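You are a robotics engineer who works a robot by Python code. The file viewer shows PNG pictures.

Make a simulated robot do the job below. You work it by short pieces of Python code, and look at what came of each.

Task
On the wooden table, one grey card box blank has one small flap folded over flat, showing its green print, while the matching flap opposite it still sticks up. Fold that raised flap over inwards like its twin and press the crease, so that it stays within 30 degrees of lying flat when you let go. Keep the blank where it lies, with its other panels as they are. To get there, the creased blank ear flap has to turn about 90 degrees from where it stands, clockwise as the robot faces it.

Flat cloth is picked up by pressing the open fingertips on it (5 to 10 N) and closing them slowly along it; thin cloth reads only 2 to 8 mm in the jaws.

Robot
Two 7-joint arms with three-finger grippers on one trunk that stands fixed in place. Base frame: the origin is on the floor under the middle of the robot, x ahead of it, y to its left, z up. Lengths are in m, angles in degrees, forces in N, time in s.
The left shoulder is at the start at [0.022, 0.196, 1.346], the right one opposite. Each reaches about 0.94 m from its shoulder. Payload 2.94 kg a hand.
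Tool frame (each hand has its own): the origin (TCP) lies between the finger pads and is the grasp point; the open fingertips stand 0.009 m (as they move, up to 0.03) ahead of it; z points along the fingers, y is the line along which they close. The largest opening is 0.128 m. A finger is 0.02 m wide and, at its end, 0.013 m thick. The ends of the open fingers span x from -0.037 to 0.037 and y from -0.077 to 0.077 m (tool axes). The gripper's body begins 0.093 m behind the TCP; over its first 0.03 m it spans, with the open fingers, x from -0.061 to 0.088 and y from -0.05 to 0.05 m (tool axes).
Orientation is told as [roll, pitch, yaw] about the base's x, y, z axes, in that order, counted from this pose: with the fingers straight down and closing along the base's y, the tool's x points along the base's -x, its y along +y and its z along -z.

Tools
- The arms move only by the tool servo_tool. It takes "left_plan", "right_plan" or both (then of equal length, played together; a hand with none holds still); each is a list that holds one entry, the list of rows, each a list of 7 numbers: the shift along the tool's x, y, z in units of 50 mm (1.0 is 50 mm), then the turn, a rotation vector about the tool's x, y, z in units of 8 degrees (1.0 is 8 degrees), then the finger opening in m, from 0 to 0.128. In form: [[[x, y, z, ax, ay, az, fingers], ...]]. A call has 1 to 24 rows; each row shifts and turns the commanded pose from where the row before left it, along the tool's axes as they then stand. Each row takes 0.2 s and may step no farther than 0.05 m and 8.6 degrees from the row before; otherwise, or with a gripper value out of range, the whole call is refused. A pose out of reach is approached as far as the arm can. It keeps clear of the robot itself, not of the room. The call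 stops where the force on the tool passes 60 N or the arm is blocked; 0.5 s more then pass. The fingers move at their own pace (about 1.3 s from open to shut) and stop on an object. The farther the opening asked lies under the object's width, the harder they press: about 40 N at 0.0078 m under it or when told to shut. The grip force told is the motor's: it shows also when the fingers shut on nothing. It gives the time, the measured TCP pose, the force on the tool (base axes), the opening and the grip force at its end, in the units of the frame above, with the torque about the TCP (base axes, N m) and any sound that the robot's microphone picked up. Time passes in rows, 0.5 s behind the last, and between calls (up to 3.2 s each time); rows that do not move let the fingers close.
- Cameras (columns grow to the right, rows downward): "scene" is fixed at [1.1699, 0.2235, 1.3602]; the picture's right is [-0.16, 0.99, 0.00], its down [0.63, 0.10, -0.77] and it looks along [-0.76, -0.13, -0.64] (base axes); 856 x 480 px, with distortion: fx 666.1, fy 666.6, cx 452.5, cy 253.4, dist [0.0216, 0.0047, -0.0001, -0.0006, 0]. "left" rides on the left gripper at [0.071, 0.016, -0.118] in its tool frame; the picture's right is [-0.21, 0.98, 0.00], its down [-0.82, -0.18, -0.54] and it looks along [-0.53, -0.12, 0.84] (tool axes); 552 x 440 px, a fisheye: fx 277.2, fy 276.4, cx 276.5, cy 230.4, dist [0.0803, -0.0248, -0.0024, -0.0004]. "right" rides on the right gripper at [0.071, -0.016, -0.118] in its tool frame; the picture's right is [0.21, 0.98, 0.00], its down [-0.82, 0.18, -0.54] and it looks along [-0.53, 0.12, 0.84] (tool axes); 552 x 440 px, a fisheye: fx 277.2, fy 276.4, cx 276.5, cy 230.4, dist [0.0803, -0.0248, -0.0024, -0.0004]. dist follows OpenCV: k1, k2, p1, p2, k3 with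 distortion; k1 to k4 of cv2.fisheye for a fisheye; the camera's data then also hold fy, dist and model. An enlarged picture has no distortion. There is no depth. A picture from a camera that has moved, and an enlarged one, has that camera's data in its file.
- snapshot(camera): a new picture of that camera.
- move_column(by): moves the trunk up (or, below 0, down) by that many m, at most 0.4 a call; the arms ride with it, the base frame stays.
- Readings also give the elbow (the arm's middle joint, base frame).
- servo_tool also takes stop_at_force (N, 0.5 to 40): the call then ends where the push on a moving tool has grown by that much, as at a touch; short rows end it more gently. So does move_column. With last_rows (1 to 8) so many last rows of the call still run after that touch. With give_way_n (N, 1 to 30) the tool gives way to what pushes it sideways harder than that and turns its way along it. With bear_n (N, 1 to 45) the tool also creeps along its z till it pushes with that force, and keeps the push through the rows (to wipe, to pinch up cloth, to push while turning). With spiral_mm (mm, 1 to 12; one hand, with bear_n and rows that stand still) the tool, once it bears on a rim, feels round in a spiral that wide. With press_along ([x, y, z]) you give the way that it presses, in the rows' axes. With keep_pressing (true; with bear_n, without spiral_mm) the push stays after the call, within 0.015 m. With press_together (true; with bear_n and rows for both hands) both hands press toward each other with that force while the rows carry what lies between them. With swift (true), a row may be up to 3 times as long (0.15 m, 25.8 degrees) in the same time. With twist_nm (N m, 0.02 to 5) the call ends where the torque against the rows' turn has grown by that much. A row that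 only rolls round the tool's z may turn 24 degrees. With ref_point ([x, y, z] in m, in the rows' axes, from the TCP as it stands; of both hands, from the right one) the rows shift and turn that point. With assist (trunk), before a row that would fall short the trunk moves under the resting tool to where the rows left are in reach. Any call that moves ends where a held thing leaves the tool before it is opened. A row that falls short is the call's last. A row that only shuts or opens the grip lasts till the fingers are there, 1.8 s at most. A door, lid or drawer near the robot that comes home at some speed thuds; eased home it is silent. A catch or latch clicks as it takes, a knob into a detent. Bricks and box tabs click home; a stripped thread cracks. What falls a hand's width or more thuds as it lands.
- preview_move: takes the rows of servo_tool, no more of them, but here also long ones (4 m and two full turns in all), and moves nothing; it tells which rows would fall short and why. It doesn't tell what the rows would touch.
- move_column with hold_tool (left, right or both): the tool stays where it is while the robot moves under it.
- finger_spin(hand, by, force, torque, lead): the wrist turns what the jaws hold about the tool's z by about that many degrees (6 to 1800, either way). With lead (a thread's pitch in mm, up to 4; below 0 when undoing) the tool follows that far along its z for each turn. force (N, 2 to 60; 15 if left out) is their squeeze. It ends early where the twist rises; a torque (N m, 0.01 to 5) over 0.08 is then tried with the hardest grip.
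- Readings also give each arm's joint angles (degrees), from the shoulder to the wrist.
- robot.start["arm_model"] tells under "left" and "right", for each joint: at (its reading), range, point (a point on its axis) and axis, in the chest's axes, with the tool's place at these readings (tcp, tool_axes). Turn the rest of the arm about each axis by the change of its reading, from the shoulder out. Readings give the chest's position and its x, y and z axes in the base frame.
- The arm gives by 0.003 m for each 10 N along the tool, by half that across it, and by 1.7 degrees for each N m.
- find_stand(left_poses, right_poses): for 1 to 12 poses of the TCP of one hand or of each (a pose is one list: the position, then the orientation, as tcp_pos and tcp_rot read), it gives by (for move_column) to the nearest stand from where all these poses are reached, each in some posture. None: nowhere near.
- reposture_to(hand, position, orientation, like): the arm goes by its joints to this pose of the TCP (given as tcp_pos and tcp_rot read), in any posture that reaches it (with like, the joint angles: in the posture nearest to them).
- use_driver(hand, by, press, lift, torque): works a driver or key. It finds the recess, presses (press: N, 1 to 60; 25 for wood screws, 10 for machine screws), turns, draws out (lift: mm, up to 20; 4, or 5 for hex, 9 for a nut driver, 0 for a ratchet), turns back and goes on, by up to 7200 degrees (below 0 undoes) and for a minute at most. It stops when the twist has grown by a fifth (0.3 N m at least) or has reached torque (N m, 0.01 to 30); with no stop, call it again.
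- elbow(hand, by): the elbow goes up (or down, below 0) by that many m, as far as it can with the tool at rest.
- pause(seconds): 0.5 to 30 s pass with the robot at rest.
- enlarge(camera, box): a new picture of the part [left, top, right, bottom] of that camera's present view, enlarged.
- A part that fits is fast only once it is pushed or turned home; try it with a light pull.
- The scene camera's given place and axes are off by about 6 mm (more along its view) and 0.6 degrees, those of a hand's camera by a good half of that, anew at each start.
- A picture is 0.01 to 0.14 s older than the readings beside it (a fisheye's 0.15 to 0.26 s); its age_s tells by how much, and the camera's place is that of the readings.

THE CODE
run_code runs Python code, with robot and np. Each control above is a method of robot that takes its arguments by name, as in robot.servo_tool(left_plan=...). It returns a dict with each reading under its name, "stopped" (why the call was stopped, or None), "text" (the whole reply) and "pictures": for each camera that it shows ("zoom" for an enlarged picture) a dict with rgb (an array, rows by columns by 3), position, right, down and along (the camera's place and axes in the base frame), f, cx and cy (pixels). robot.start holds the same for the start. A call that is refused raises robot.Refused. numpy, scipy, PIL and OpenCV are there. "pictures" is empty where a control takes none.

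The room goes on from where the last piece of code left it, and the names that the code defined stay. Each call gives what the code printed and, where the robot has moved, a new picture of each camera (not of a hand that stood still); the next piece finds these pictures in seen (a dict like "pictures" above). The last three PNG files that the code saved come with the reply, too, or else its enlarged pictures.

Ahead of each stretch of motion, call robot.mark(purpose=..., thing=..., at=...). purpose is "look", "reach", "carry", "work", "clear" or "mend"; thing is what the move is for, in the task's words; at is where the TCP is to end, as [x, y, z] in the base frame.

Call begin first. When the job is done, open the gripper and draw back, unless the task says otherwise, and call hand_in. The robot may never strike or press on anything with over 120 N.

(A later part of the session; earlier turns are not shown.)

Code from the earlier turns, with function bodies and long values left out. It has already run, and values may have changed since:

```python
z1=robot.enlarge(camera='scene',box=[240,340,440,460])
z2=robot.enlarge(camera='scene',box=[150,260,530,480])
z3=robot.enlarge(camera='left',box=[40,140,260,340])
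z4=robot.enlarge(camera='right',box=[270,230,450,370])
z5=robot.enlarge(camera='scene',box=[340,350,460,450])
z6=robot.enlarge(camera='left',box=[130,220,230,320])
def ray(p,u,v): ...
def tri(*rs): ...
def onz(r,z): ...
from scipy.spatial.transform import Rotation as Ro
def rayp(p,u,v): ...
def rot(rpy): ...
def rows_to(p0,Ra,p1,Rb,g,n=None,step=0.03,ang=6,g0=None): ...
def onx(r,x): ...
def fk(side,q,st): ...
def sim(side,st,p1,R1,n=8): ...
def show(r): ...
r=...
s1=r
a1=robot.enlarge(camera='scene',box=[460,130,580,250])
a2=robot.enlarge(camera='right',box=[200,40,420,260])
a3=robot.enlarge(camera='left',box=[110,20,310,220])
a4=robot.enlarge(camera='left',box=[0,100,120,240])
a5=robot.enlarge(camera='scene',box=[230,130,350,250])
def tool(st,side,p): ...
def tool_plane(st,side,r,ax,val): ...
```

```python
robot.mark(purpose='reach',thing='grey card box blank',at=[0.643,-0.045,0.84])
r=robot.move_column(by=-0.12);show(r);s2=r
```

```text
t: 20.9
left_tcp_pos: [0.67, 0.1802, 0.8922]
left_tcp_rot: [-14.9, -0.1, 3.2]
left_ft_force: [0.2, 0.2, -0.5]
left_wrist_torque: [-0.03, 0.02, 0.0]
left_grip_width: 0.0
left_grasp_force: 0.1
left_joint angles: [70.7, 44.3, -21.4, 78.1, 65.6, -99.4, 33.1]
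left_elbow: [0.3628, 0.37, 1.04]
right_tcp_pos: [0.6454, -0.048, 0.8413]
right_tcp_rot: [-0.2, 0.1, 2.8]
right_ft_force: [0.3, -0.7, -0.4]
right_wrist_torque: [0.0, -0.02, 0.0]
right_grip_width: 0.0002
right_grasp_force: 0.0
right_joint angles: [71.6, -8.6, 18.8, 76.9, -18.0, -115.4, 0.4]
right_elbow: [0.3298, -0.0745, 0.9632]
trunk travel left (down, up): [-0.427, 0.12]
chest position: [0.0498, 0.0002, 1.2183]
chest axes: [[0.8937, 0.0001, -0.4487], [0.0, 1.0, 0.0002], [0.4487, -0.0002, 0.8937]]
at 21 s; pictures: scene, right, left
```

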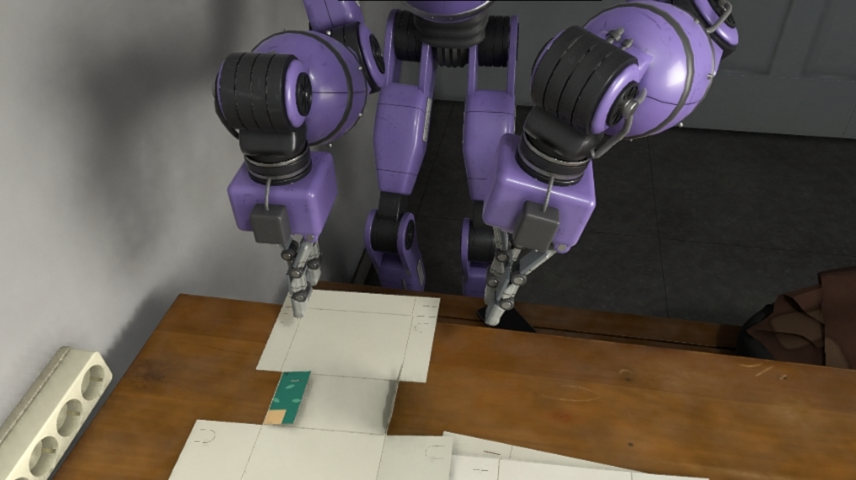

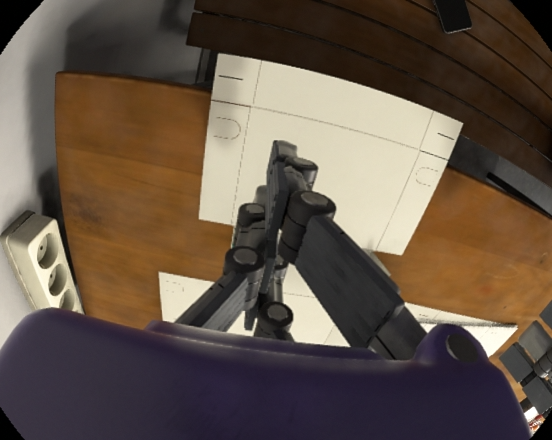

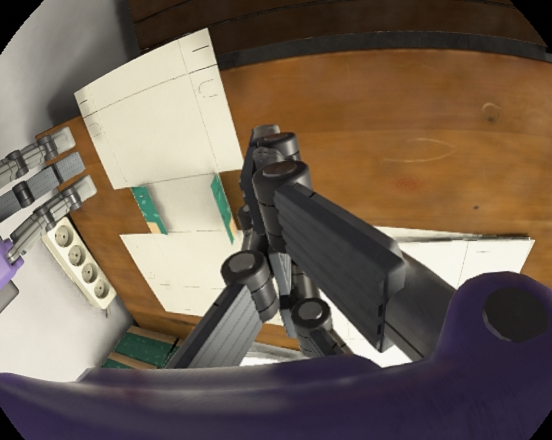

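```python
b1=robot.enlarge(camera='left',box=[120,140,260,280])
b2=robot.enlarge(camera='left',box=[60,15,270,225])
b3=robot.enlarge(camera='right',box=[190,30,470,290])
for z in (b1,b2,b3): print({a:(b if a!='rgb' else b.shape) for a,b in z['pictures']['zoom'].items()})
for tgt in ([0.733,0.065,0.765],[0.75,0.06,0.76]):
    print(robot.preview_move(left_plan=[rows_to(s2['left_tcp_pos'],rot(s2['left_tcp_rot']),tgt,rot([-15,0,3]),0)])['text'])
print(robot.preview_move(right_plan=[rows_to(s2['right_tcp_pos'],rot(s2['right_tcp_rot']),[0.65,-0.048,0.765],rot([0,0,3]),0)])['text'])
sim('left',s2,[0.733,0.065,0.77],rot([-15,0,3]),n=3)
```

```text
{'position': array([0.5977, 0.2217, 1.0005]), 'right': array([ 0.161 ,  0.9545, -0.2509]), 'down': array([0.8248, 0.0094, 0.5653]), 'along': array([ 0.542 , -0.2979, -0.7858]), 'f': 956.3, 'cx': 609.1, 'cy': 357.6, 'age_s': 0.233, 'rgb': (552, 552, 3)}
{'position': array([0.5978, 0.2218, 1.0005]), 'right': array([ 0.161 ,  0.9545, -0.2509]), 'down': array([0.8248, 0.0095, 0.5653]), 'along': array([ 0.542 , -0.2979, -0.7858]), 'f': 459.5, 'cx': 562.3, 'cy': 560.8, 'age_s': 0.224, 'rgb': (552, 552, 3)}
{'position': array([ 0.5748, -0.0652,  0.9582]), 'right': array([-0.2639,  0.9646, -0.0025]), 'down': array([0.8128, 0.2238, 0.538 ]), 'along': array([ 0.5194,  0.1399, -0.843 ]), 'f': 405.2, 'cx': 152.2, 'cy': 432.3, 'age_s': 0.161, 'rgb': (552, 552, 3)}
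every row is in reach
every row is in reach
every row is in reach
[0.691 0.142 0.851] [ 73.  39. -25.  70.  62. -94.  31.] elbow [0.379 0.33  1.032]
[0.712 0.103 0.811] [ 76.  32. -28.  59.  59. -89.  29.] elbow [0.394 0.287 1.029]
[0.733 0.065 0.77 ] [ 81.  25. -30.  43.  57. -81.  24.] elbow [0.411 0.232 1.038]
at 25 s; pictures: scene, 043_zoom.png, 044_zoom.png, 045_zoom.png
```

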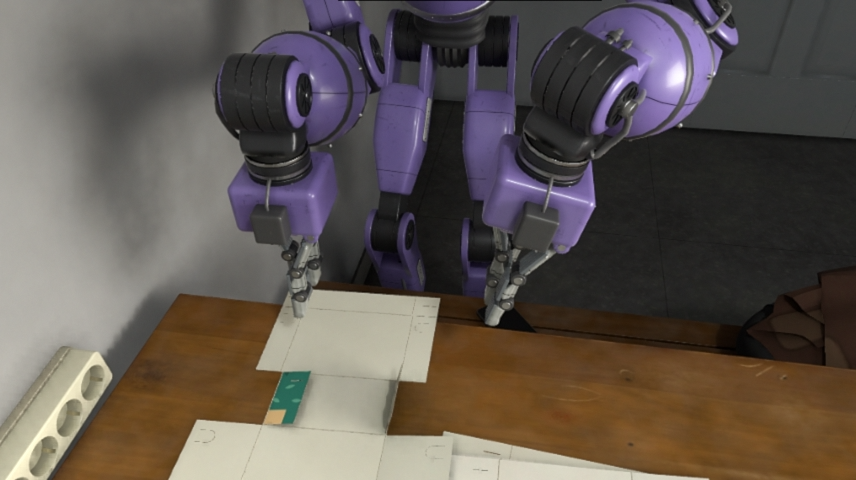

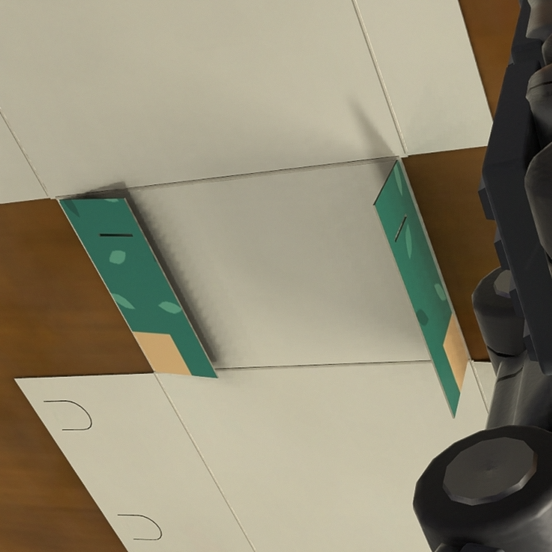

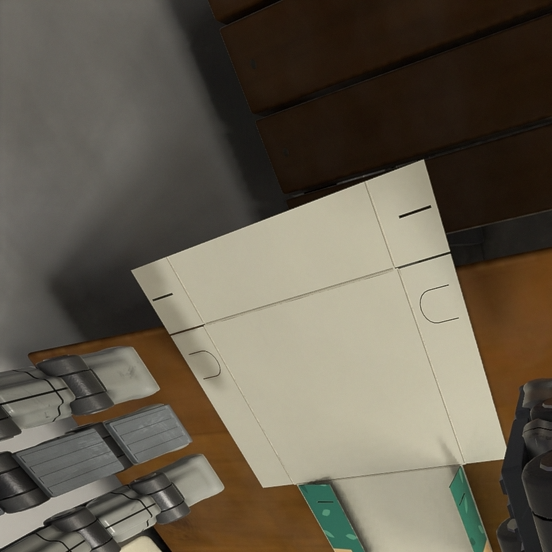

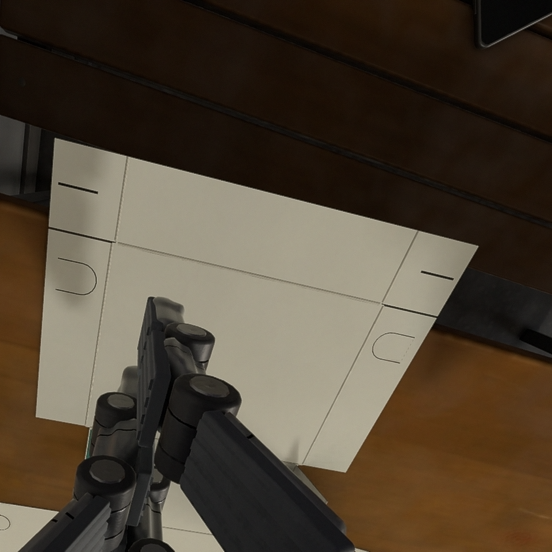

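```python
from scipy.optimize import least_squares
obs=[('s',z2,dict(A=(318,61),B=(244,237),C=(645,83),D=(614,267),X=(585,121))),
('s',z1,dict(B=(92,116),D=(771,170),GN=(312,123),GF=(242,332),GHF=(120,336),HF=(611,378))),
('s',z5,dict(D=(552,156),HF=(362,406),TF=(387,319),TN=(439,62))),
('l',z3,dict(A=(62,153),B=(175,285),C=(275,88))),
('l',z6,dict(D=(213,35),HF=(231,211),TF=(218,263))),
('r',z4,dict(A=(123,113),B=(68,296),GN=(177,316))),
('r',a2,dict(A=(95,103),B=(67,371),C=(476,199),D=(374,431),X=(394,254),TN=(350,449),HN=(329,423))),
('l',a3,dict(A=(121,207),B=(217,415),C=(401,112),X=(367,204),GN=(284,408),GF=(318,496))),
('l',b1,dict(HN=(401,156),HF=(470,361),TN=(374,205),TF=(454,418),GN=(127,198),GF=(217,377),GHF=(155,373))),
('l',b2,dict(A=(131,270),B=(262,487),C=(424,159),D=(506,459),X=(395,268))),
('r',b3,dict(A=(54,139),B=(36,417),C=(479,245),D=(346,472),X=(382,304)))]
names=sorted({k for _,_,d in obs for k in d})
flat=['A','B','C','D','X','HN','HF','GHF']
def cam(z,e):
    p=dict(z['pictures']['zoom'] if 'pictures' in z else z);M=np.c_[p['right'],p['down'],p['along']]
    p['position']=p['position']+M@e[:3];M=M@Ro.from_rotvec(e[3:]).as_matrix()
    p['right'],p['down'],p['along']=M.T;return p
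def proj(p,X):
    d=np.array(X)-p['position'];return np.array([p['cx']+p['f']*(d@p['right'])/(d@p['along']),p['cy']+p['f']*(d@p['down'])/(d@p['along'])])
def res(x):
    E=dict(s=x[:6],l=x[6:12],r=x[12:18]);P=dict(zip(names,x[19:].reshape(-1,3)));o=[]
    for c,z,d in obs:
        p=cam(z,E[c])
        for k,uv in d.items(): o+=list((proj(p,P[k])-uv)/p['f']/(0.0007 if c=='s' else 0.002))
    for c,(a,b) in dict(s=(0.006,0.0105),l=(0.0035,0.006),r=(0.0035,0.006)).items(): o+=list(E[c][:3]/a)+list(E[c][3:]/b)
    for k in flat:o.append((P[k][2]-x[18])/0.001)
    return np.array(o)
x0=np.r_[np.zeros(18),0.752,np.concatenate([tri(*[ray(z,*d[k]) for _,z,d in obs if k in d])[0] for k in names])]
f=least_squares(res,x0,x_scale=0.003);x=f.x
E=dict(s=x[:6],l=x[6:12],r=x[12:18]);PT=dict(zip(names,x[19:].reshape(-1,3)))
print(np.sqrt(np.mean(f.fun**2)),x[18],{k:v.round(4) for k,v in E.items()})
for k,v in PT.items():print(k,v.round(4))
print('thumb tip',tool_plane(s1,'right',ray(cam(a4,E['l']),399,266),1,0),tool_plane(s1,'right',ray(cam(a4,E['l']),430,314),1,0))
print('own cam',tool_plane(s1,'right',ray(cam(a2,E['r']),180,299),0,0.037),tool_plane(s2,'left',ray(cam(b2,E['l']),526,383),0,0.037))
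print('scene',tool_plane(s1,'right',ray(cam(a5,E['s']),378,414),0,-0.037),tool_plane(s1,'left',ray(cam(a1,E['s']),310,422),0,-0.037))
for uv in [(310,422),(340,429),(365,420),(372,395),(403,326),(436,330),(459,198),(495,200)]:
    print(uv,tool_plane(s1,'left',ray(cam(a1,E['s']),*uv),0,-0.037))
```

```text
0.6868964071686431 0.7508240554433812 {'s': array([-0.0033,  0.0011, -0.0123, -0.0046, -0.0023,  0.0087]), 'l': array([ 0.001 ,  0.0011,  0.0028, -0.0009,  0.0043, -0.0008]), 'r': array([ 0.0061,  0.    , -0.0076,  0.0083,  0.0009,  0.0037])}
A [ 0.5662 -0.1044  0.7507]
B [ 0.7069 -0.0966  0.7508]
C [0.5543 0.0997 0.7502]
D [0.6959 0.107  0.7507]
GF [ 0.778  -0.0241  0.7575]
GHF [ 0.7808 -0.0588  0.7512]
GN [ 0.7047 -0.0285  0.7565]
HF [0.7731 0.0784 0.7512]
HN [0.6978 0.0754 0.751 ]
TF [0.7724 0.0863 0.7842]
TN [0.6986 0.0817 0.7834]
X [0.5914 0.0695 0.7507]
thumb tip [0.0155 0.     0.0239] [-0.0044  0.      0.0234]
own cam [ 0.037  -0.0029  0.0403] [ 0.037  -0.0021  0.0519]
scene [-0.037  -0.0013  0.0194] [-0.037  -0.0015  0.0213]
(310, 422) [-0.037  -0.0015  0.0213]
(340, 429) [-0.037   0.0055  0.0209]
(365, 420) [-0.037   0.0101  0.0165]
(372, 395) [-0.037   0.0094  0.0091]
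(403, 326) [-0.037   0.01   -0.0115]
(436, 330) [-0.037   0.0172 -0.0128]
(459, 198) [-0.037   0.0107 -0.0473]
(495, 200) [-0.037   0.018  -0.0493]
at 25 s; pictures: none, as the robot has not moved
```

```python
RL=rot([-15,0,3]);RR=rot([0,0,3])
H=np.array([0.7355,0.077,0.7515]);U=np.array([np.sin(np.radians(3)),-np.cos(np.radians(3)),0]);UP=np.array([0,0,1.])
ct=np.array([0,-0.006,0.016])
def left_tcp(u,h): return H+U*u+UP*h-RL@ct
pL=left_tcp(-0.024,0.026);pR=np.array([0.651,-0.046,0.779]);print(pL)
n=6
lp=rows_to(s2['left_tcp_pos'],rot(s2['left_tcp_rot']),pL,RL,0,n=n)
rp=rows_to(s2['right_tcp_pos'],rot(s2['right_tcp_rot']),pR,RR,0,n=n)
pv=robot.preview_move(left_plan=[lp],right_plan=[rp]);print(pv['text'])
if 'every row' in pv['text']:
    robot.mark(purpose='reach',thing='raised flap',at=[float(a) for a in pL])
    r=robot.servo_tool(left_plan=[lp],right_plan=[rp]);show(r);s3=r
    if not r['stopped']:
        robot.mark(purpose='work',thing='grey card box blank (hold it down)',at=[0.651,-0.046,0.772])
        r=robot.servo_tool(right_plan=[[[0,0,0,0,0,0,0]]*4],bear_n=10,keep_pressing=True);show(r);s4=r
```

```text
[0.73372389 0.11089015 0.7914019 ]
every row is in reach
t: 29.0
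left_tcp_pos: [0.7346, 0.1091, 0.7901]
left_tcp_rot: [-15.4, 0.1, 2.9]
left_ft_force: [-0.8, 0.5, 1.0]
left_wrist_torque: [-0.01, -0.02, -0.01]
left_grip_width: 0.0
left_grasp_force: 0.0
left_joint angles: [79.6, 29.6, -27.9, 47.5, 58.5, -84.7, 21.9]
left_elbow: [0.4058, 0.2651, 1.0392]
right_tcp_pos: [0.6495, -0.0439, 0.7769]
right_tcp_rot: [0.1, -0.1, 2.7]
right_ft_force: [0.0, 0.6, 0.5]
right_wrist_torque: [0.01, 0.04, 0.02]
right_grip_width: 0.0002
right_grasp_force: 0.0
right_joint angles: [69.1, -8.4, 19.3, 69.9, -16.7, -105.9, 1.6]
right_elbow: [0.3187, -0.0801, 0.9508]
left joints allow a turn about the tool's z of: [190.0, -160.0]
right joints allow a turn about the tool's z of: [100.0, -210.0]
trunk travel left (down, up): [-0.427, 0.12]
chest position: [0.0499, 0.0005, 1.2183]
chest axes: [[0.8936, 0.0, -0.4488], [0.0, 1.0, -0.0001], [0.4488, 0.0, 0.8936]]
t: 30.4
left_tcp_pos: [0.7323, 0.111, 0.7908]
left_tcp_rot: [-15.4, 0.0, 2.9]
left_ft_force: [-0.9, 0.1, -0.2]
left_mean force: [0.16, -0.22, -0.07]
left_wrist_torque: [-0.01, -0.04, -0.01]
left_grip_width: 0.0
left_grasp_force: 0.1
left_joint angles: [79.4, 29.7, -27.9, 47.9, 58.4, -84.6, 22.0]
left_elbow: [0.4065, 0.2657, 1.0386]
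right_tcp_pos: [0.6509, -0.0428, 0.773]
right_tcp_rot: [0.4, -0.1, 2.7]
right_ft_force: [-0.2, 1.5, 6.4]
right_mean force: [-0.18, 1.29, 5.91]
right_still pressing with: 10
right_wrist_torque: [0.05, 0.09, -0.06]
right_grip_width: 0.0002
right_grasp_force: 0.2
right_joint angles: [69.1, -8.4, 19.4, 68.9, -16.5, -105.0, 1.9]
right_elbow: [0.3187, -0.0801, 0.9508]
right joints allow a turn about the tool's z of: [110.0, -210.0]
trunk travel left (down, up): [-0.427, 0.12]
chest position: [0.0494, 0.0006, 1.2183]
chest axes: [[0.8938, -0.0001, -0.4485], [0.0, 1.0, -0.0001], [0.4485, 0.0001, 0.8938]]
at 31 s; pictures: scene, right, left
```

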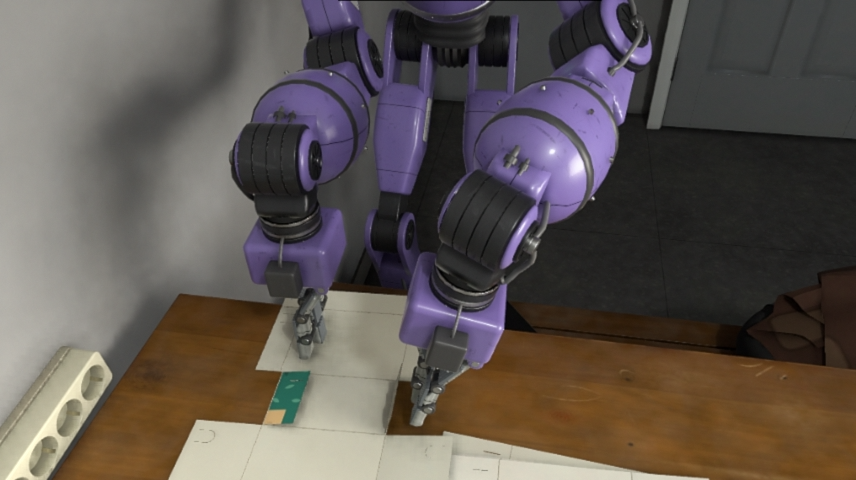

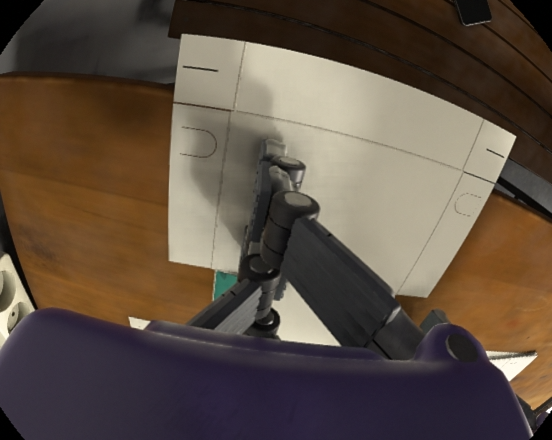

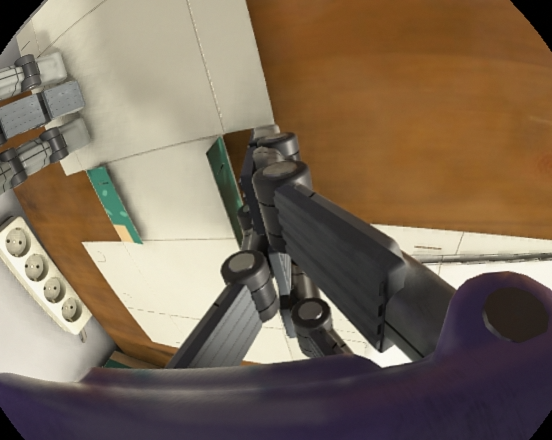

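```python
c1=robot.enlarge(camera='scene',box=[250,280,370,400])
c2=robot.enlarge(camera='scene',box=[340,340,460,450])
c3=robot.enlarge(camera='left',box=[170,105,320,255])
r=robot.pause(seconds=0.5);show(r);s4=r
```

```text
t: 34.2
left_tcp_pos: [0.7323, 0.1113, 0.7912]
left_tcp_rot: [-15.4, 0.0, 2.9]
left_ft_force: [1.0, 0.3, 0.5]
left_mean force: [0.04, -0.22, -0.44]
left_wrist_torque: [0.0, -0.02, -0.03]
left_grip_width: 0.0
left_grasp_force: 0.0
left_joint angles: [79.5, 29.7, -27.9, 47.9, 58.4, -84.6, 22.0]
left_elbow: [0.4065, 0.2657, 1.0386]
right_tcp_pos: [0.6507, -0.0419, 0.7689]
right_tcp_rot: [0.3, -0.1, 3.3]
right_ft_force: [-1.5, 1.1, 9.7]
right_mean force: [-1.72, 0.95, 9.45]
right_still pressing with: 10
right_wrist_torque: [-0.04, 0.09, -0.03]
right_grip_width: 0.0002
right_grasp_force: 8.3
right_joint angles: [69.0, -8.3, 19.2, 68.2, -16.4, -104.4, 1.6]
right_elbow: [0.3213, -0.0824, 0.9519]
trunk travel left (down, up): [-0.427, 0.12]
chest position: [0.0496, -0.0005, 1.2178]
chest axes: [[0.894, -0.0001, -0.4482], [0.0, 1.0, -0.0001], [0.4482, 0.0001, 0.894]]
at 34 s; pictures: scene, right, 054_zoom.png, 055_zoom.png, 056_zoom.png
```

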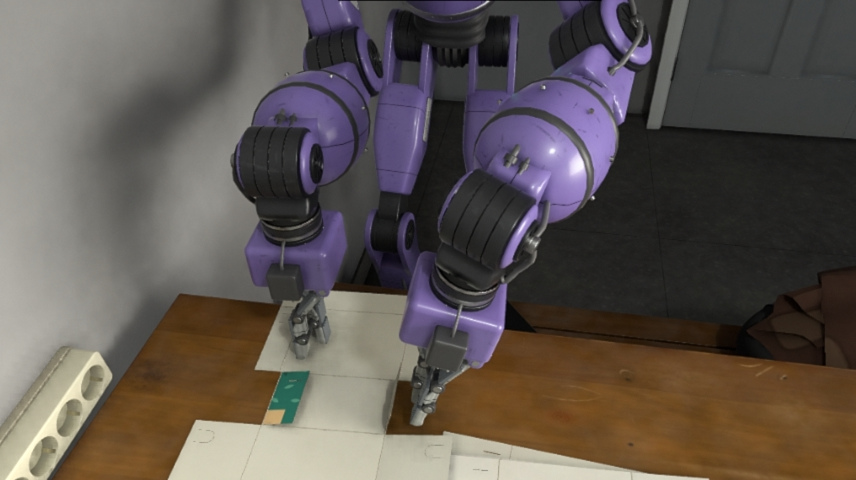

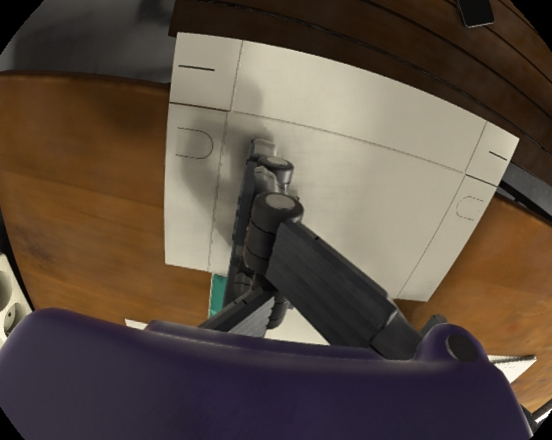

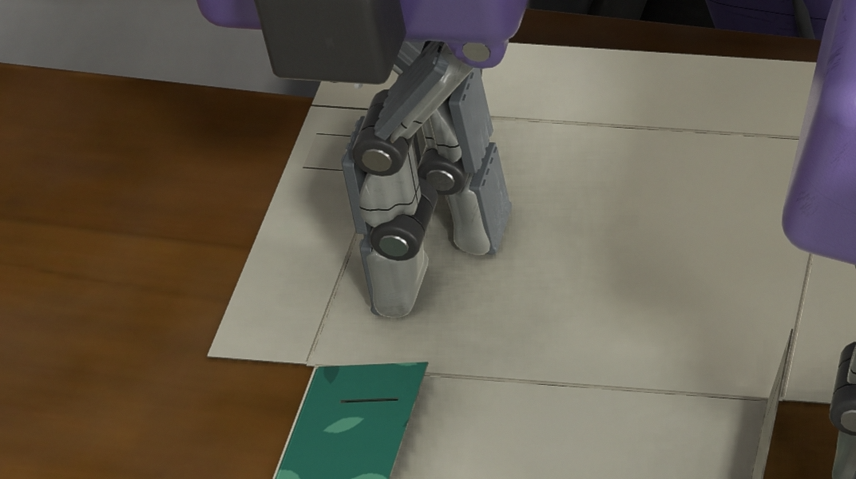

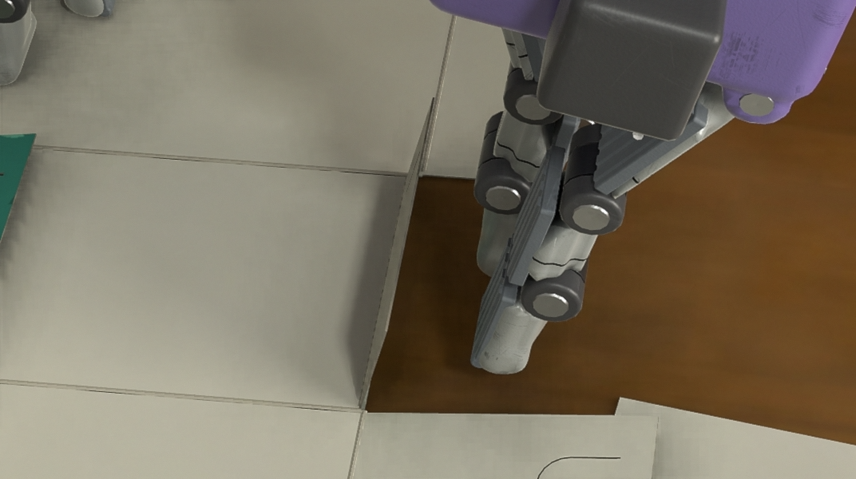

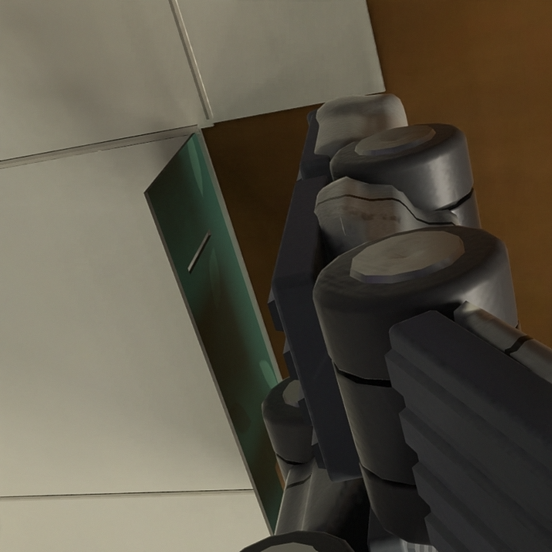

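```python
Zt=0.751
print('HN',onz(ray(cam(c3,E['l']),198,127),Zt),onz(ray(cam(c2,E['s']),417,176),Zt),'was',PT['HN'].round(4),onz(ray(cam(z5,E['s']),424,148),Zt))
print('HF',onz(ray(cam(c2,E['s']),364,410),Zt),'was',PT['HF'].round(4))
print('B',onz(ray(cam(c1,E['s']),208,355),Zt),'was',PT['B'].round(4))
print('TN',tri(ray(cam(c3,E['l']),145,192),ray(cam(c2,E['s']),433,98)),'TF',onz(ray(cam(c2,E['s']),387,330),0.784))
for uv in [(474,365),(505,373)]:
    print(tool_plane(s4,'left',ray(cam(c2,E['s']),*uv),0,-0.037))
```

```text
HN [0.6964 0.0724 0.751 ] [0.6984 0.0737 0.751 ] was [0.6978 0.0754 0.751 ] [0.6988 0.0758 0.751 ]
HF [0.7723 0.077  0.751 ] was [0.7731 0.0784 0.7512]
B [ 0.7075 -0.0978  0.751 ] was [ 0.7069 -0.0966  0.7508]
TN (array([0.6971, 0.0794, 0.7827]), [0.0004, 0.0004]) TF [0.7712 0.0849 0.784 ]
[-0.037  -0.0024  0.0204]
[-0.037   0.0055  0.0205]
at 34 s; pictures: none, as the robot has not moved
```

```python
H=np.array([0.7347,0.075,0.7525]);ct=np.array([0,-0.005,0.016]);rho=0.0055
way=[]
for th,rr in [(102,0.023),(86,0.023),(70,0.023),(55,0.0225),(42,0.022),(30,0.021),(20,0.019)]:
    t=np.radians(th);way.append(left_tcp(rr*np.cos(t)-rho*np.sin(t),rr*np.sin(t)+rho*np.cos(t)))
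p=np.array(s4['left_tcp_pos']);way=[(p+way[0])/2]+way
Rc=rot(s4['left_tcp_rot']);lp=[]
for w in way:
    lp+=rows_to(p,Rc,w,Rc,0,n=1);p=w
print(np.round(way,4))
pv=robot.preview_move(left_plan=[lp]);print(pv['text'])
if 'every row' in pv['text']:
    robot.mark(purpose='work',thing='raised flap (fold it over inwards)',at=[float(a) for a in way[-1]])
    r=robot.servo_tool(left_plan=[lp],stop_at_force=10);show(r);s5=r
    d1=robot.enlarge(camera='scene',box=[330,350,450,450])
    d2=robot.enlarge(camera='left',box=[170,90,340,260])
```

```text
[[0.733  0.1027 0.7896]
 [0.7337 0.0941 0.788 ]
 [0.734  0.0878 0.79  ]
 [0.7344 0.0813 0.7902]
 [0.7347 0.0756 0.7882]
 [0.7349 0.0713 0.7855]
 [0.735  0.0685 0.7819]
 [0.7351 0.068  0.7783]]
every row is in reach
t: 39.3
left_tcp_pos: [0.7352, 0.0666, 0.7776]
left_tcp_rot: [-15.6, -0.1, 2.9]
left_ft_force: [0.1, -0.3, 1.1]
left_wrist_torque: [0.0, -0.01, 0.01]
left_grip_width: 0.0
left_grasp_force: 0.1
left_joint angles: [81.6, 24.8, -29.1, 43.2, 56.5, -81.9, 23.1]
left_elbow: [0.4116, 0.2319, 1.0421]
right_tcp_pos: [0.6507, -0.0419, 0.7689]
right_tcp_rot: [0.3, -0.2, 3.3]
right_ft_force: [1.6, 1.5, 8.9]
right_still pressing with: 10
right_wrist_torque: [-0.05, 0.11, -0.04]
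right_grip_width: 0.0002
right_grasp_force: 8.6
right_joint angles: [68.9, -8.3, 19.2, 68.4, -16.4, -104.4, 1.6]
right_elbow: [0.3218, -0.0799, 0.9497]
left joints allow a turn about the tool's z of: [200.0, -160.0]
trunk travel left (down, up): [-0.427, 0.12]
chest position: [0.0497, -0.0005, 1.2178]
chest axes: [[0.8939, -0.0001, -0.4483], [0.0, 1.0, -0.0002], [0.4483, 0.0001, 0.8939]]
at 40 s; pictures: scene, left, 061_zoom.png, 062_zoom.png
```

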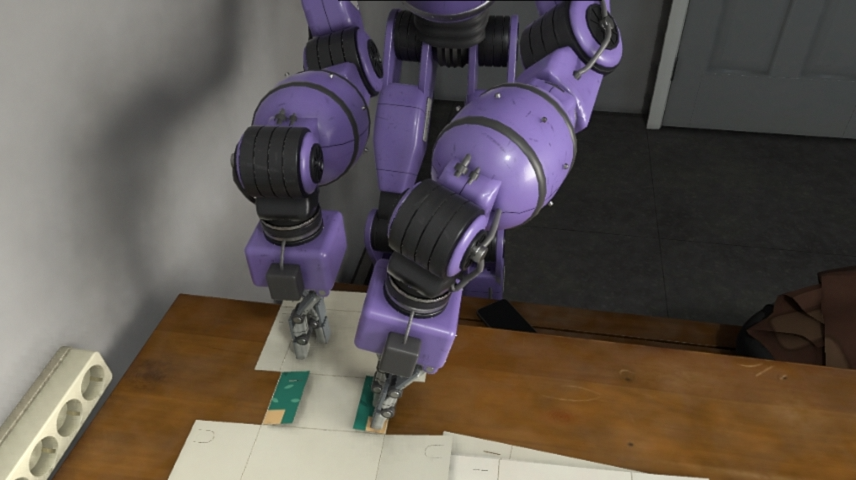

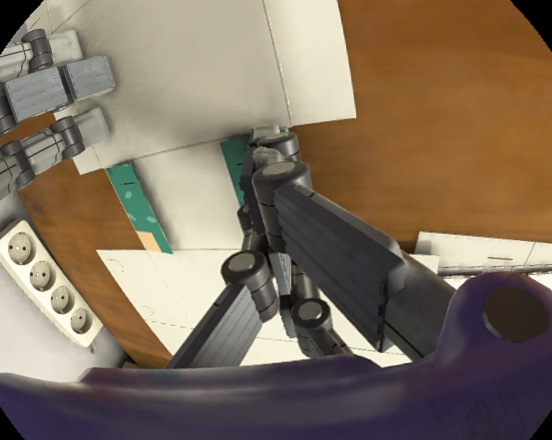

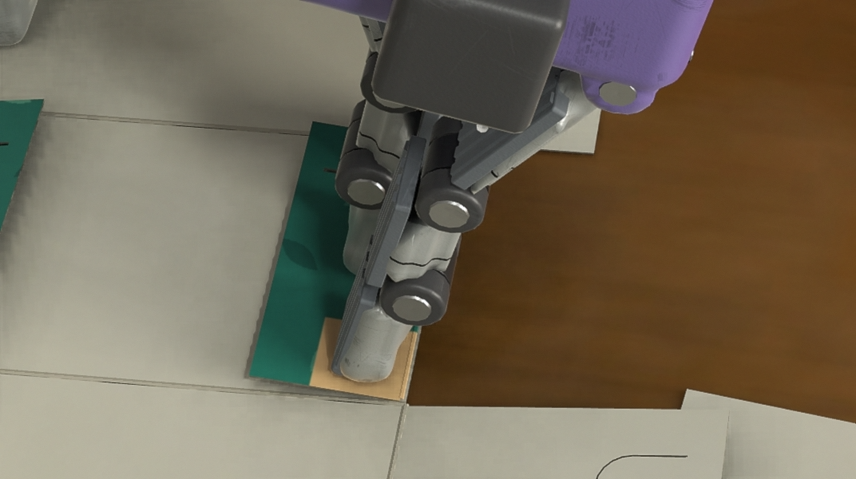

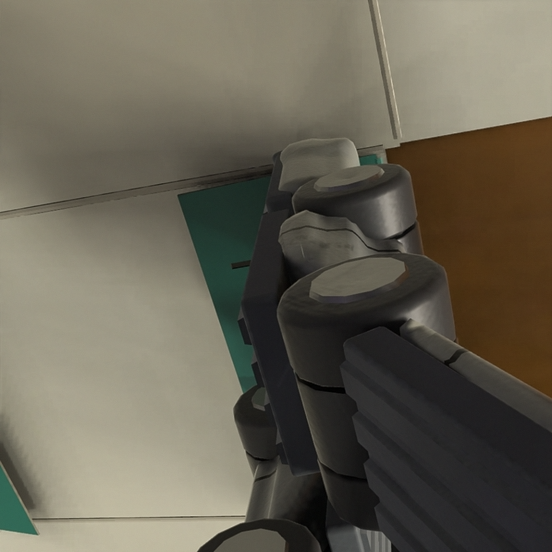

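```python
Rc=rot(s5['left_tcp_rot']);p=np.array(s5['left_tcp_pos'])
lp=rows_to(p,Rc,p-U*0.004,Rc,0,n=1)+[[0,0,0,0,0,0,0]]*11
robot.mark(purpose='work',thing='crease of the flap (press it)',at=[0.735,0.0705,0.772])
r=robot.servo_tool(left_plan=[lp[:1]]);print(r['left_tcp_pos'],r['left_ft_force'])
r=robot.servo_tool(left_plan=[lp[1:]],bear_n=16,press_along=[float(a) for a in Rc.T@np.array([0,0,-1.])]);show(r);s6=r
d1=robot.enlarge(camera='scene',box=[330,350,450,450])
d2=robot.enlarge(camera='left',box=[170,90,340,260])
```

```text
[0.7363, 0.0712, 0.7775] [0.6, 0.3, -0.8]
t: 44.1
left_tcp_pos: [0.7335, 0.0691, 0.7745]
left_tcp_rot: [-15.7, -0.2, 2.9]
left_ft_force: [-1.8, 0.7, 16.2]
left_mean force: [-2.66, 0.31, 14.18]
left_wrist_torque: [0.0, 0.13, -0.07]
left_grip_width: 0.0
left_grasp_force: 1.1
left_joint angles: [81.7, 24.7, -28.8, 42.1, 56.6, -81.4, 22.2]
left_elbow: [0.4134, 0.2342, 1.0402]
right_tcp_pos: [0.6507, -0.042, 0.7689]
right_tcp_rot: [0.3, -0.2, 3.3]
right_ft_force: [0.4, 0.7, 9.5]
right_mean force: [1.25, 1.5, 9.28]
right_still pressing with: 10
right_wrist_torque: [-0.08, 0.14, -0.02]
right_grip_width: 0.0002
right_grasp_force: 8.1
right_joint angles: [69.1, -8.2, 19.3, 67.9, -16.4, -104.2, 1.6]
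right_elbow: [0.3195, -0.0791, 0.9504]
left joints allow a turn about the tool's z of: [190.0, -160.0]
trunk travel left (down, up): [-0.427, 0.12]
chest position: [0.0469, 0.0007, 1.2189]
chest axes: [[0.8946, 0.0, -0.4469], [0.0, 1.0, -0.0001], [0.4469, 0.0001, 0.8946]]
at 44 s; pictures: scene, 066_zoom.png, 067_zoom.png
```

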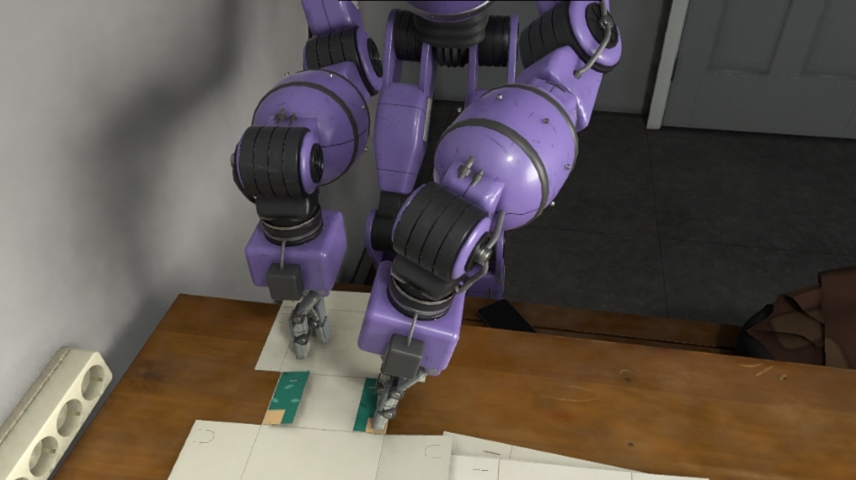

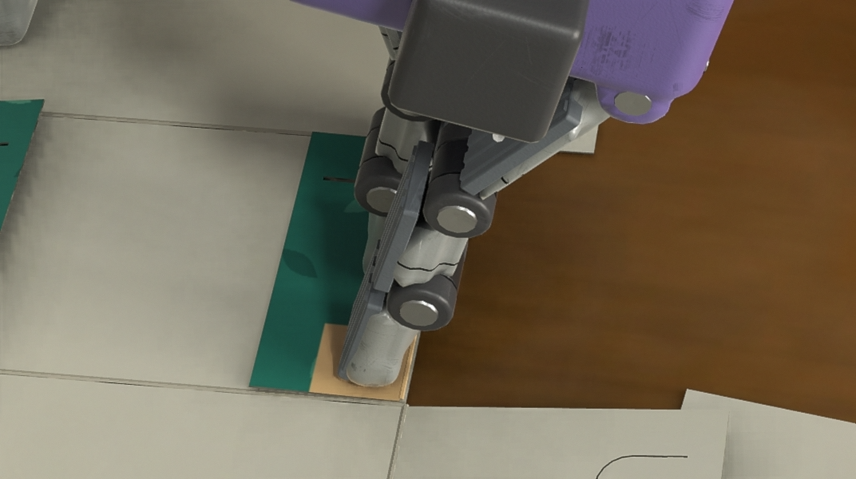

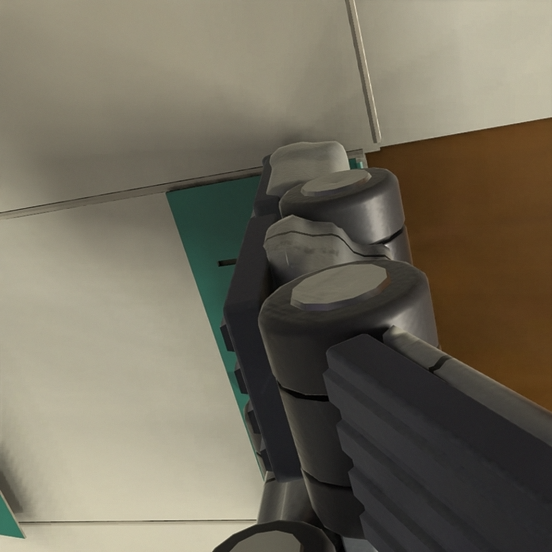

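```python
Rc=rot(s6['left_tcp_rot']);p=np.array(s6['left_tcp_pos'])
tg=p+np.array([-0.008,0.018,0.05])
robot.mark(purpose='clear',thing='folded flap',at=[float(a) for a in tg])
m=p+np.array([0,0,0.012])
lp=rows_to(p,Rc,m,Rc,0,n=1)+rows_to(m,Rc,tg,Rc,0,n=2)
r=robot.servo_tool(left_plan=[lp]);show(r);s7=r
e1=robot.enlarge(camera='scene',box=[330,350,450,450])
e2=robot.enlarge(camera='left',box=[130,90,320,280])
e3=robot.enlarge(camera='scene',box=[240,340,440,460])
```

```text
t: 46.1
left_tcp_pos: [0.7284, 0.0842, 0.816]
left_tcp_rot: [-15.5, 0.0, 3.0]
left_ft_force: [-0.5, 0.5, 0.3]
left_wrist_torque: [-0.02, 0.04, -0.03]
left_grip_width: 0.0
left_grasp_force: 0.0
left_joint angles: [80.0, 29.0, -27.2, 52.5, 57.3, -87.8, 26.4]
left_elbow: [0.409, 0.2604, 1.0388]
right_tcp_pos: [0.6507, -0.042, 0.7689]
right_tcp_rot: [0.3, -0.1, 3.3]
right_ft_force: [-3.0, 0.7, 11.7]
right_still pressing with: 10
right_wrist_torque: [-0.06, 0.15, -0.05]
right_grip_width: 0.0002
right_grasp_force: 8.5
right_joint angles: [69.0, -8.3, 19.2, 68.2, -16.4, -104.4, 1.6]
right_elbow: [0.3209, -0.0823, 0.9531]
left joints allow a turn about the tool's z of: [200.0, -180.0]
trunk travel left (down, up): [-0.427, 0.12]
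chest position: [0.0486, -0.0005, 1.2184]
chest axes: [[0.894, -0.0001, -0.448], [0.0, 1.0, -0.0002], [0.448, 0.0002, 0.894]]
at 47 s; pictures: scene, left, 070_zoom.png, 071_zoom.png, 072_zoom.png
```

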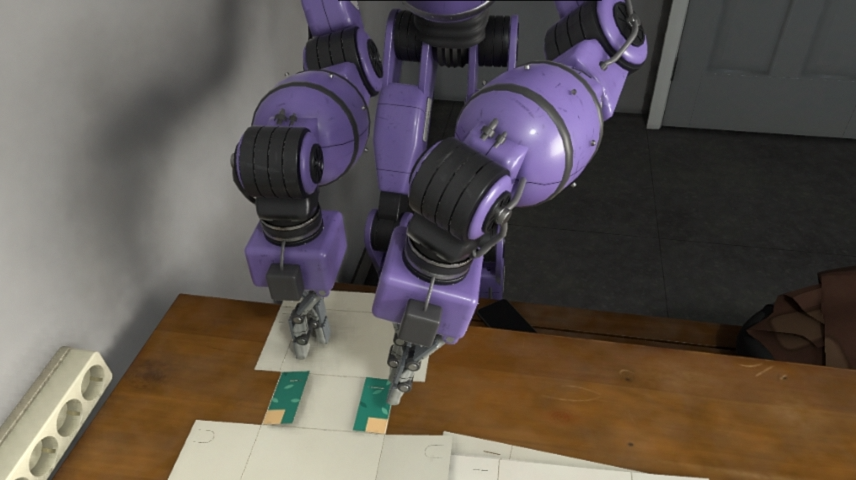

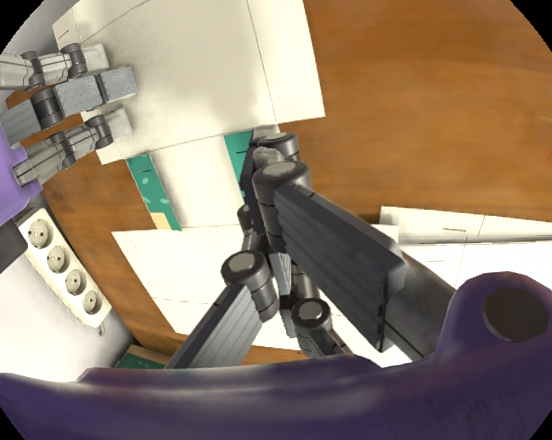

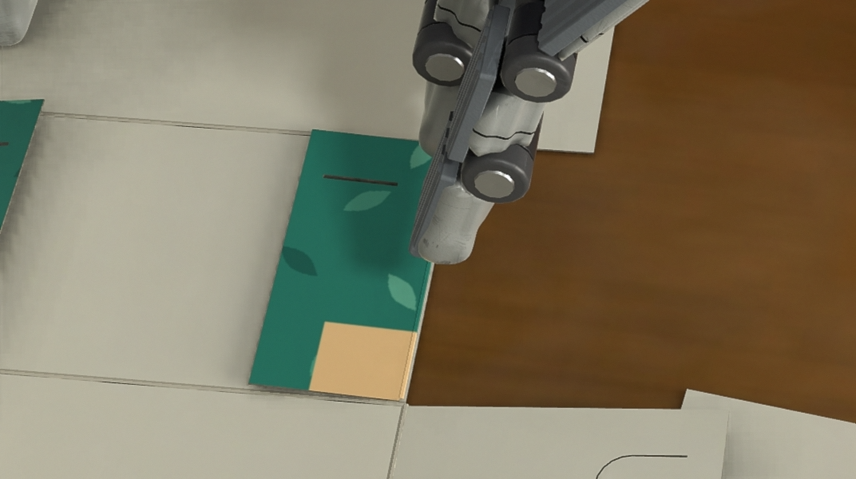

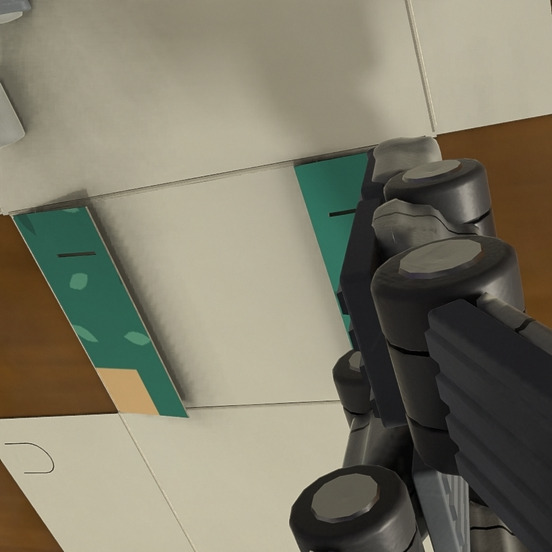

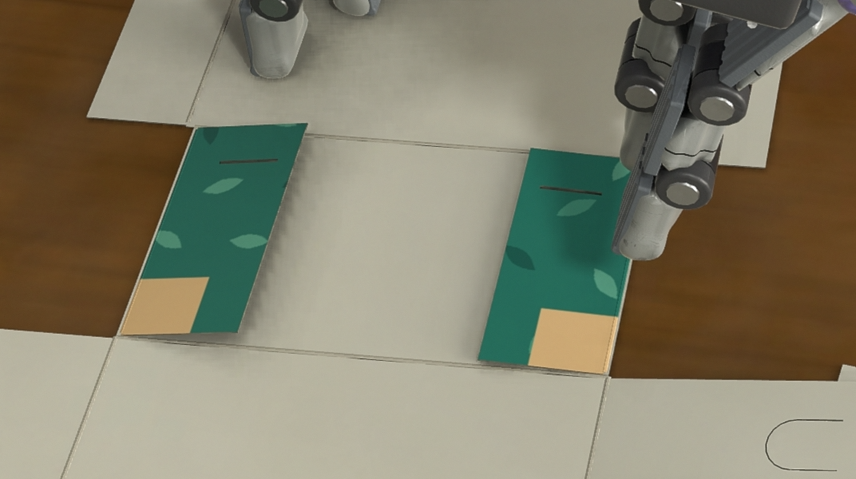

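```python
sim('right',s7,[0.63,-0.06,0.87],rot([0,-15,3]),n=4)
e4=robot.enlarge(camera='scene',box=[330,350,450,450])
```

```text
[ 0.645 -0.047  0.794] [  66.   -9.   18.   77.  -17. -107.    0.] elbow [ 0.305 -0.078  0.941]
[ 0.64  -0.052  0.819] [  65.  -10.   16.   84.  -18. -109.   -1.] elbow [ 0.295 -0.076  0.934]
[ 0.635 -0.056  0.845] [  63.  -11.   15.   91.  -18. -110.   -2.] elbow [ 0.286 -0.074  0.929]
[ 0.63 -0.06  0.87] [  62.  -11.   14.   97.  -19. -111.   -3.] elbow [ 0.28  -0.073  0.925]
at 49 s; pictures: 074_zoom.png
```

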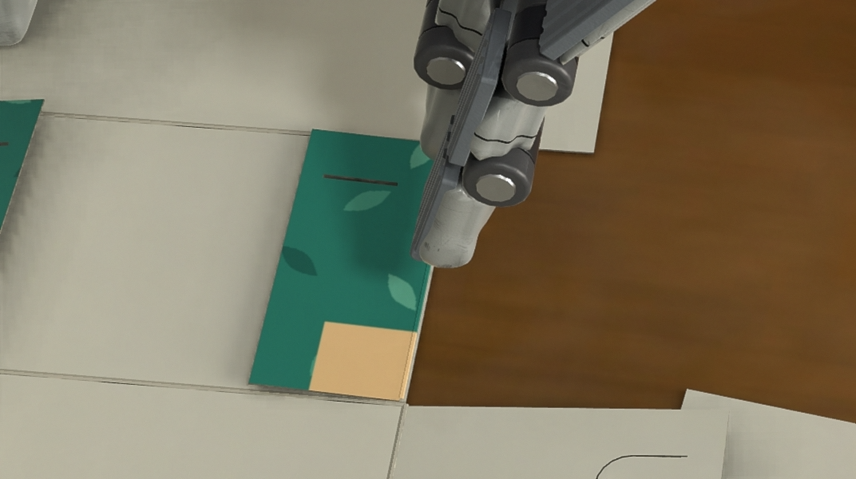

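```python
pr=np.array(s7['right_tcp_pos']);Rr=rot(s7['right_tcp_rot']);m=pr+[0,0,0.028]
tr=[0.63,-0.06,0.885];tl=[0.66,0.21,0.92]
rp=rows_to(pr,Rr,m,Rr,0,n=2)+rows_to(m,Rr,tr,rot([0,-18,3]),0.128,n=6)
lp=rows_to(s7['left_tcp_pos'],rot(s7['left_tcp_rot']),tl,rot(s7['left_tcp_rot']),0.128,n=8)
lp[0][6]=lp[1][6]=0
pv=robot.preview_move(left_plan=[lp],right_plan=[rp]);print(pv['text'])
if 'every row' in pv['text']:
    robot.mark(purpose='clear',thing='grey card box blank',at=tr)
    r=robot.servo_tool(left_plan=[lp],right_plan=[rp]);show(r);s8=r
    f1=robot.enlarge(camera='scene',box=[240,340,440,460])
    f2=robot.enlarge(camera='scene',box=[150,260,530,480])
    f3=robot.enlarge(camera='left',box=[120,140,260,280])
```

```text
every row is in reach
t: 53.7
left_tcp_pos: [0.6599, 0.2139, 0.9185]
left_tcp_rot: [-15.5, 0.1, 2.9]
left_ft_force: [-0.4, -0.1, 0.0]
left_wrist_torque: [-0.01, 0.02, 0.01]
left_grip_width: 0.1281
left_grasp_force: 0.0
left_joint angles: [69.1, 47.0, -16.4, 80.5, 67.0, -103.4, 31.3]
left_elbow: [0.3551, 0.3837, 1.043]
right_tcp_pos: [0.6285, -0.0614, 0.8786]
right_tcp_rot: [0.0, -18.0, 3.0]
right_ft_force: [-0.2, -0.4, -0.6]
right_wrist_torque: [-0.04, -0.02, -0.01]
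right_grip_width: 0.1276
right_grasp_force: 0.1
right_joint angles: [60.3, -11.4, 12.4, 100.7, -18.7, -110.4, -2.9]
right_elbow: [0.2744, -0.0729, 0.9207]
left joints allow a turn about the tool's z of: [200.0, -140.0]
right joints allow a turn about the tool's z of: [40.0, -240.0]
trunk travel left (down, up): [-0.427, 0.12]
chest position: [0.0499, 0.0003, 1.2179]
chest axes: [[0.8937, 0.0, -0.4487], [0.0, 1.0, 0.0], [0.4487, 0.0, 0.8937]]
at 54 s; pictures: scene, right, left, 077_zoom.png, 078_zoom.png, 079_zoom.png
```

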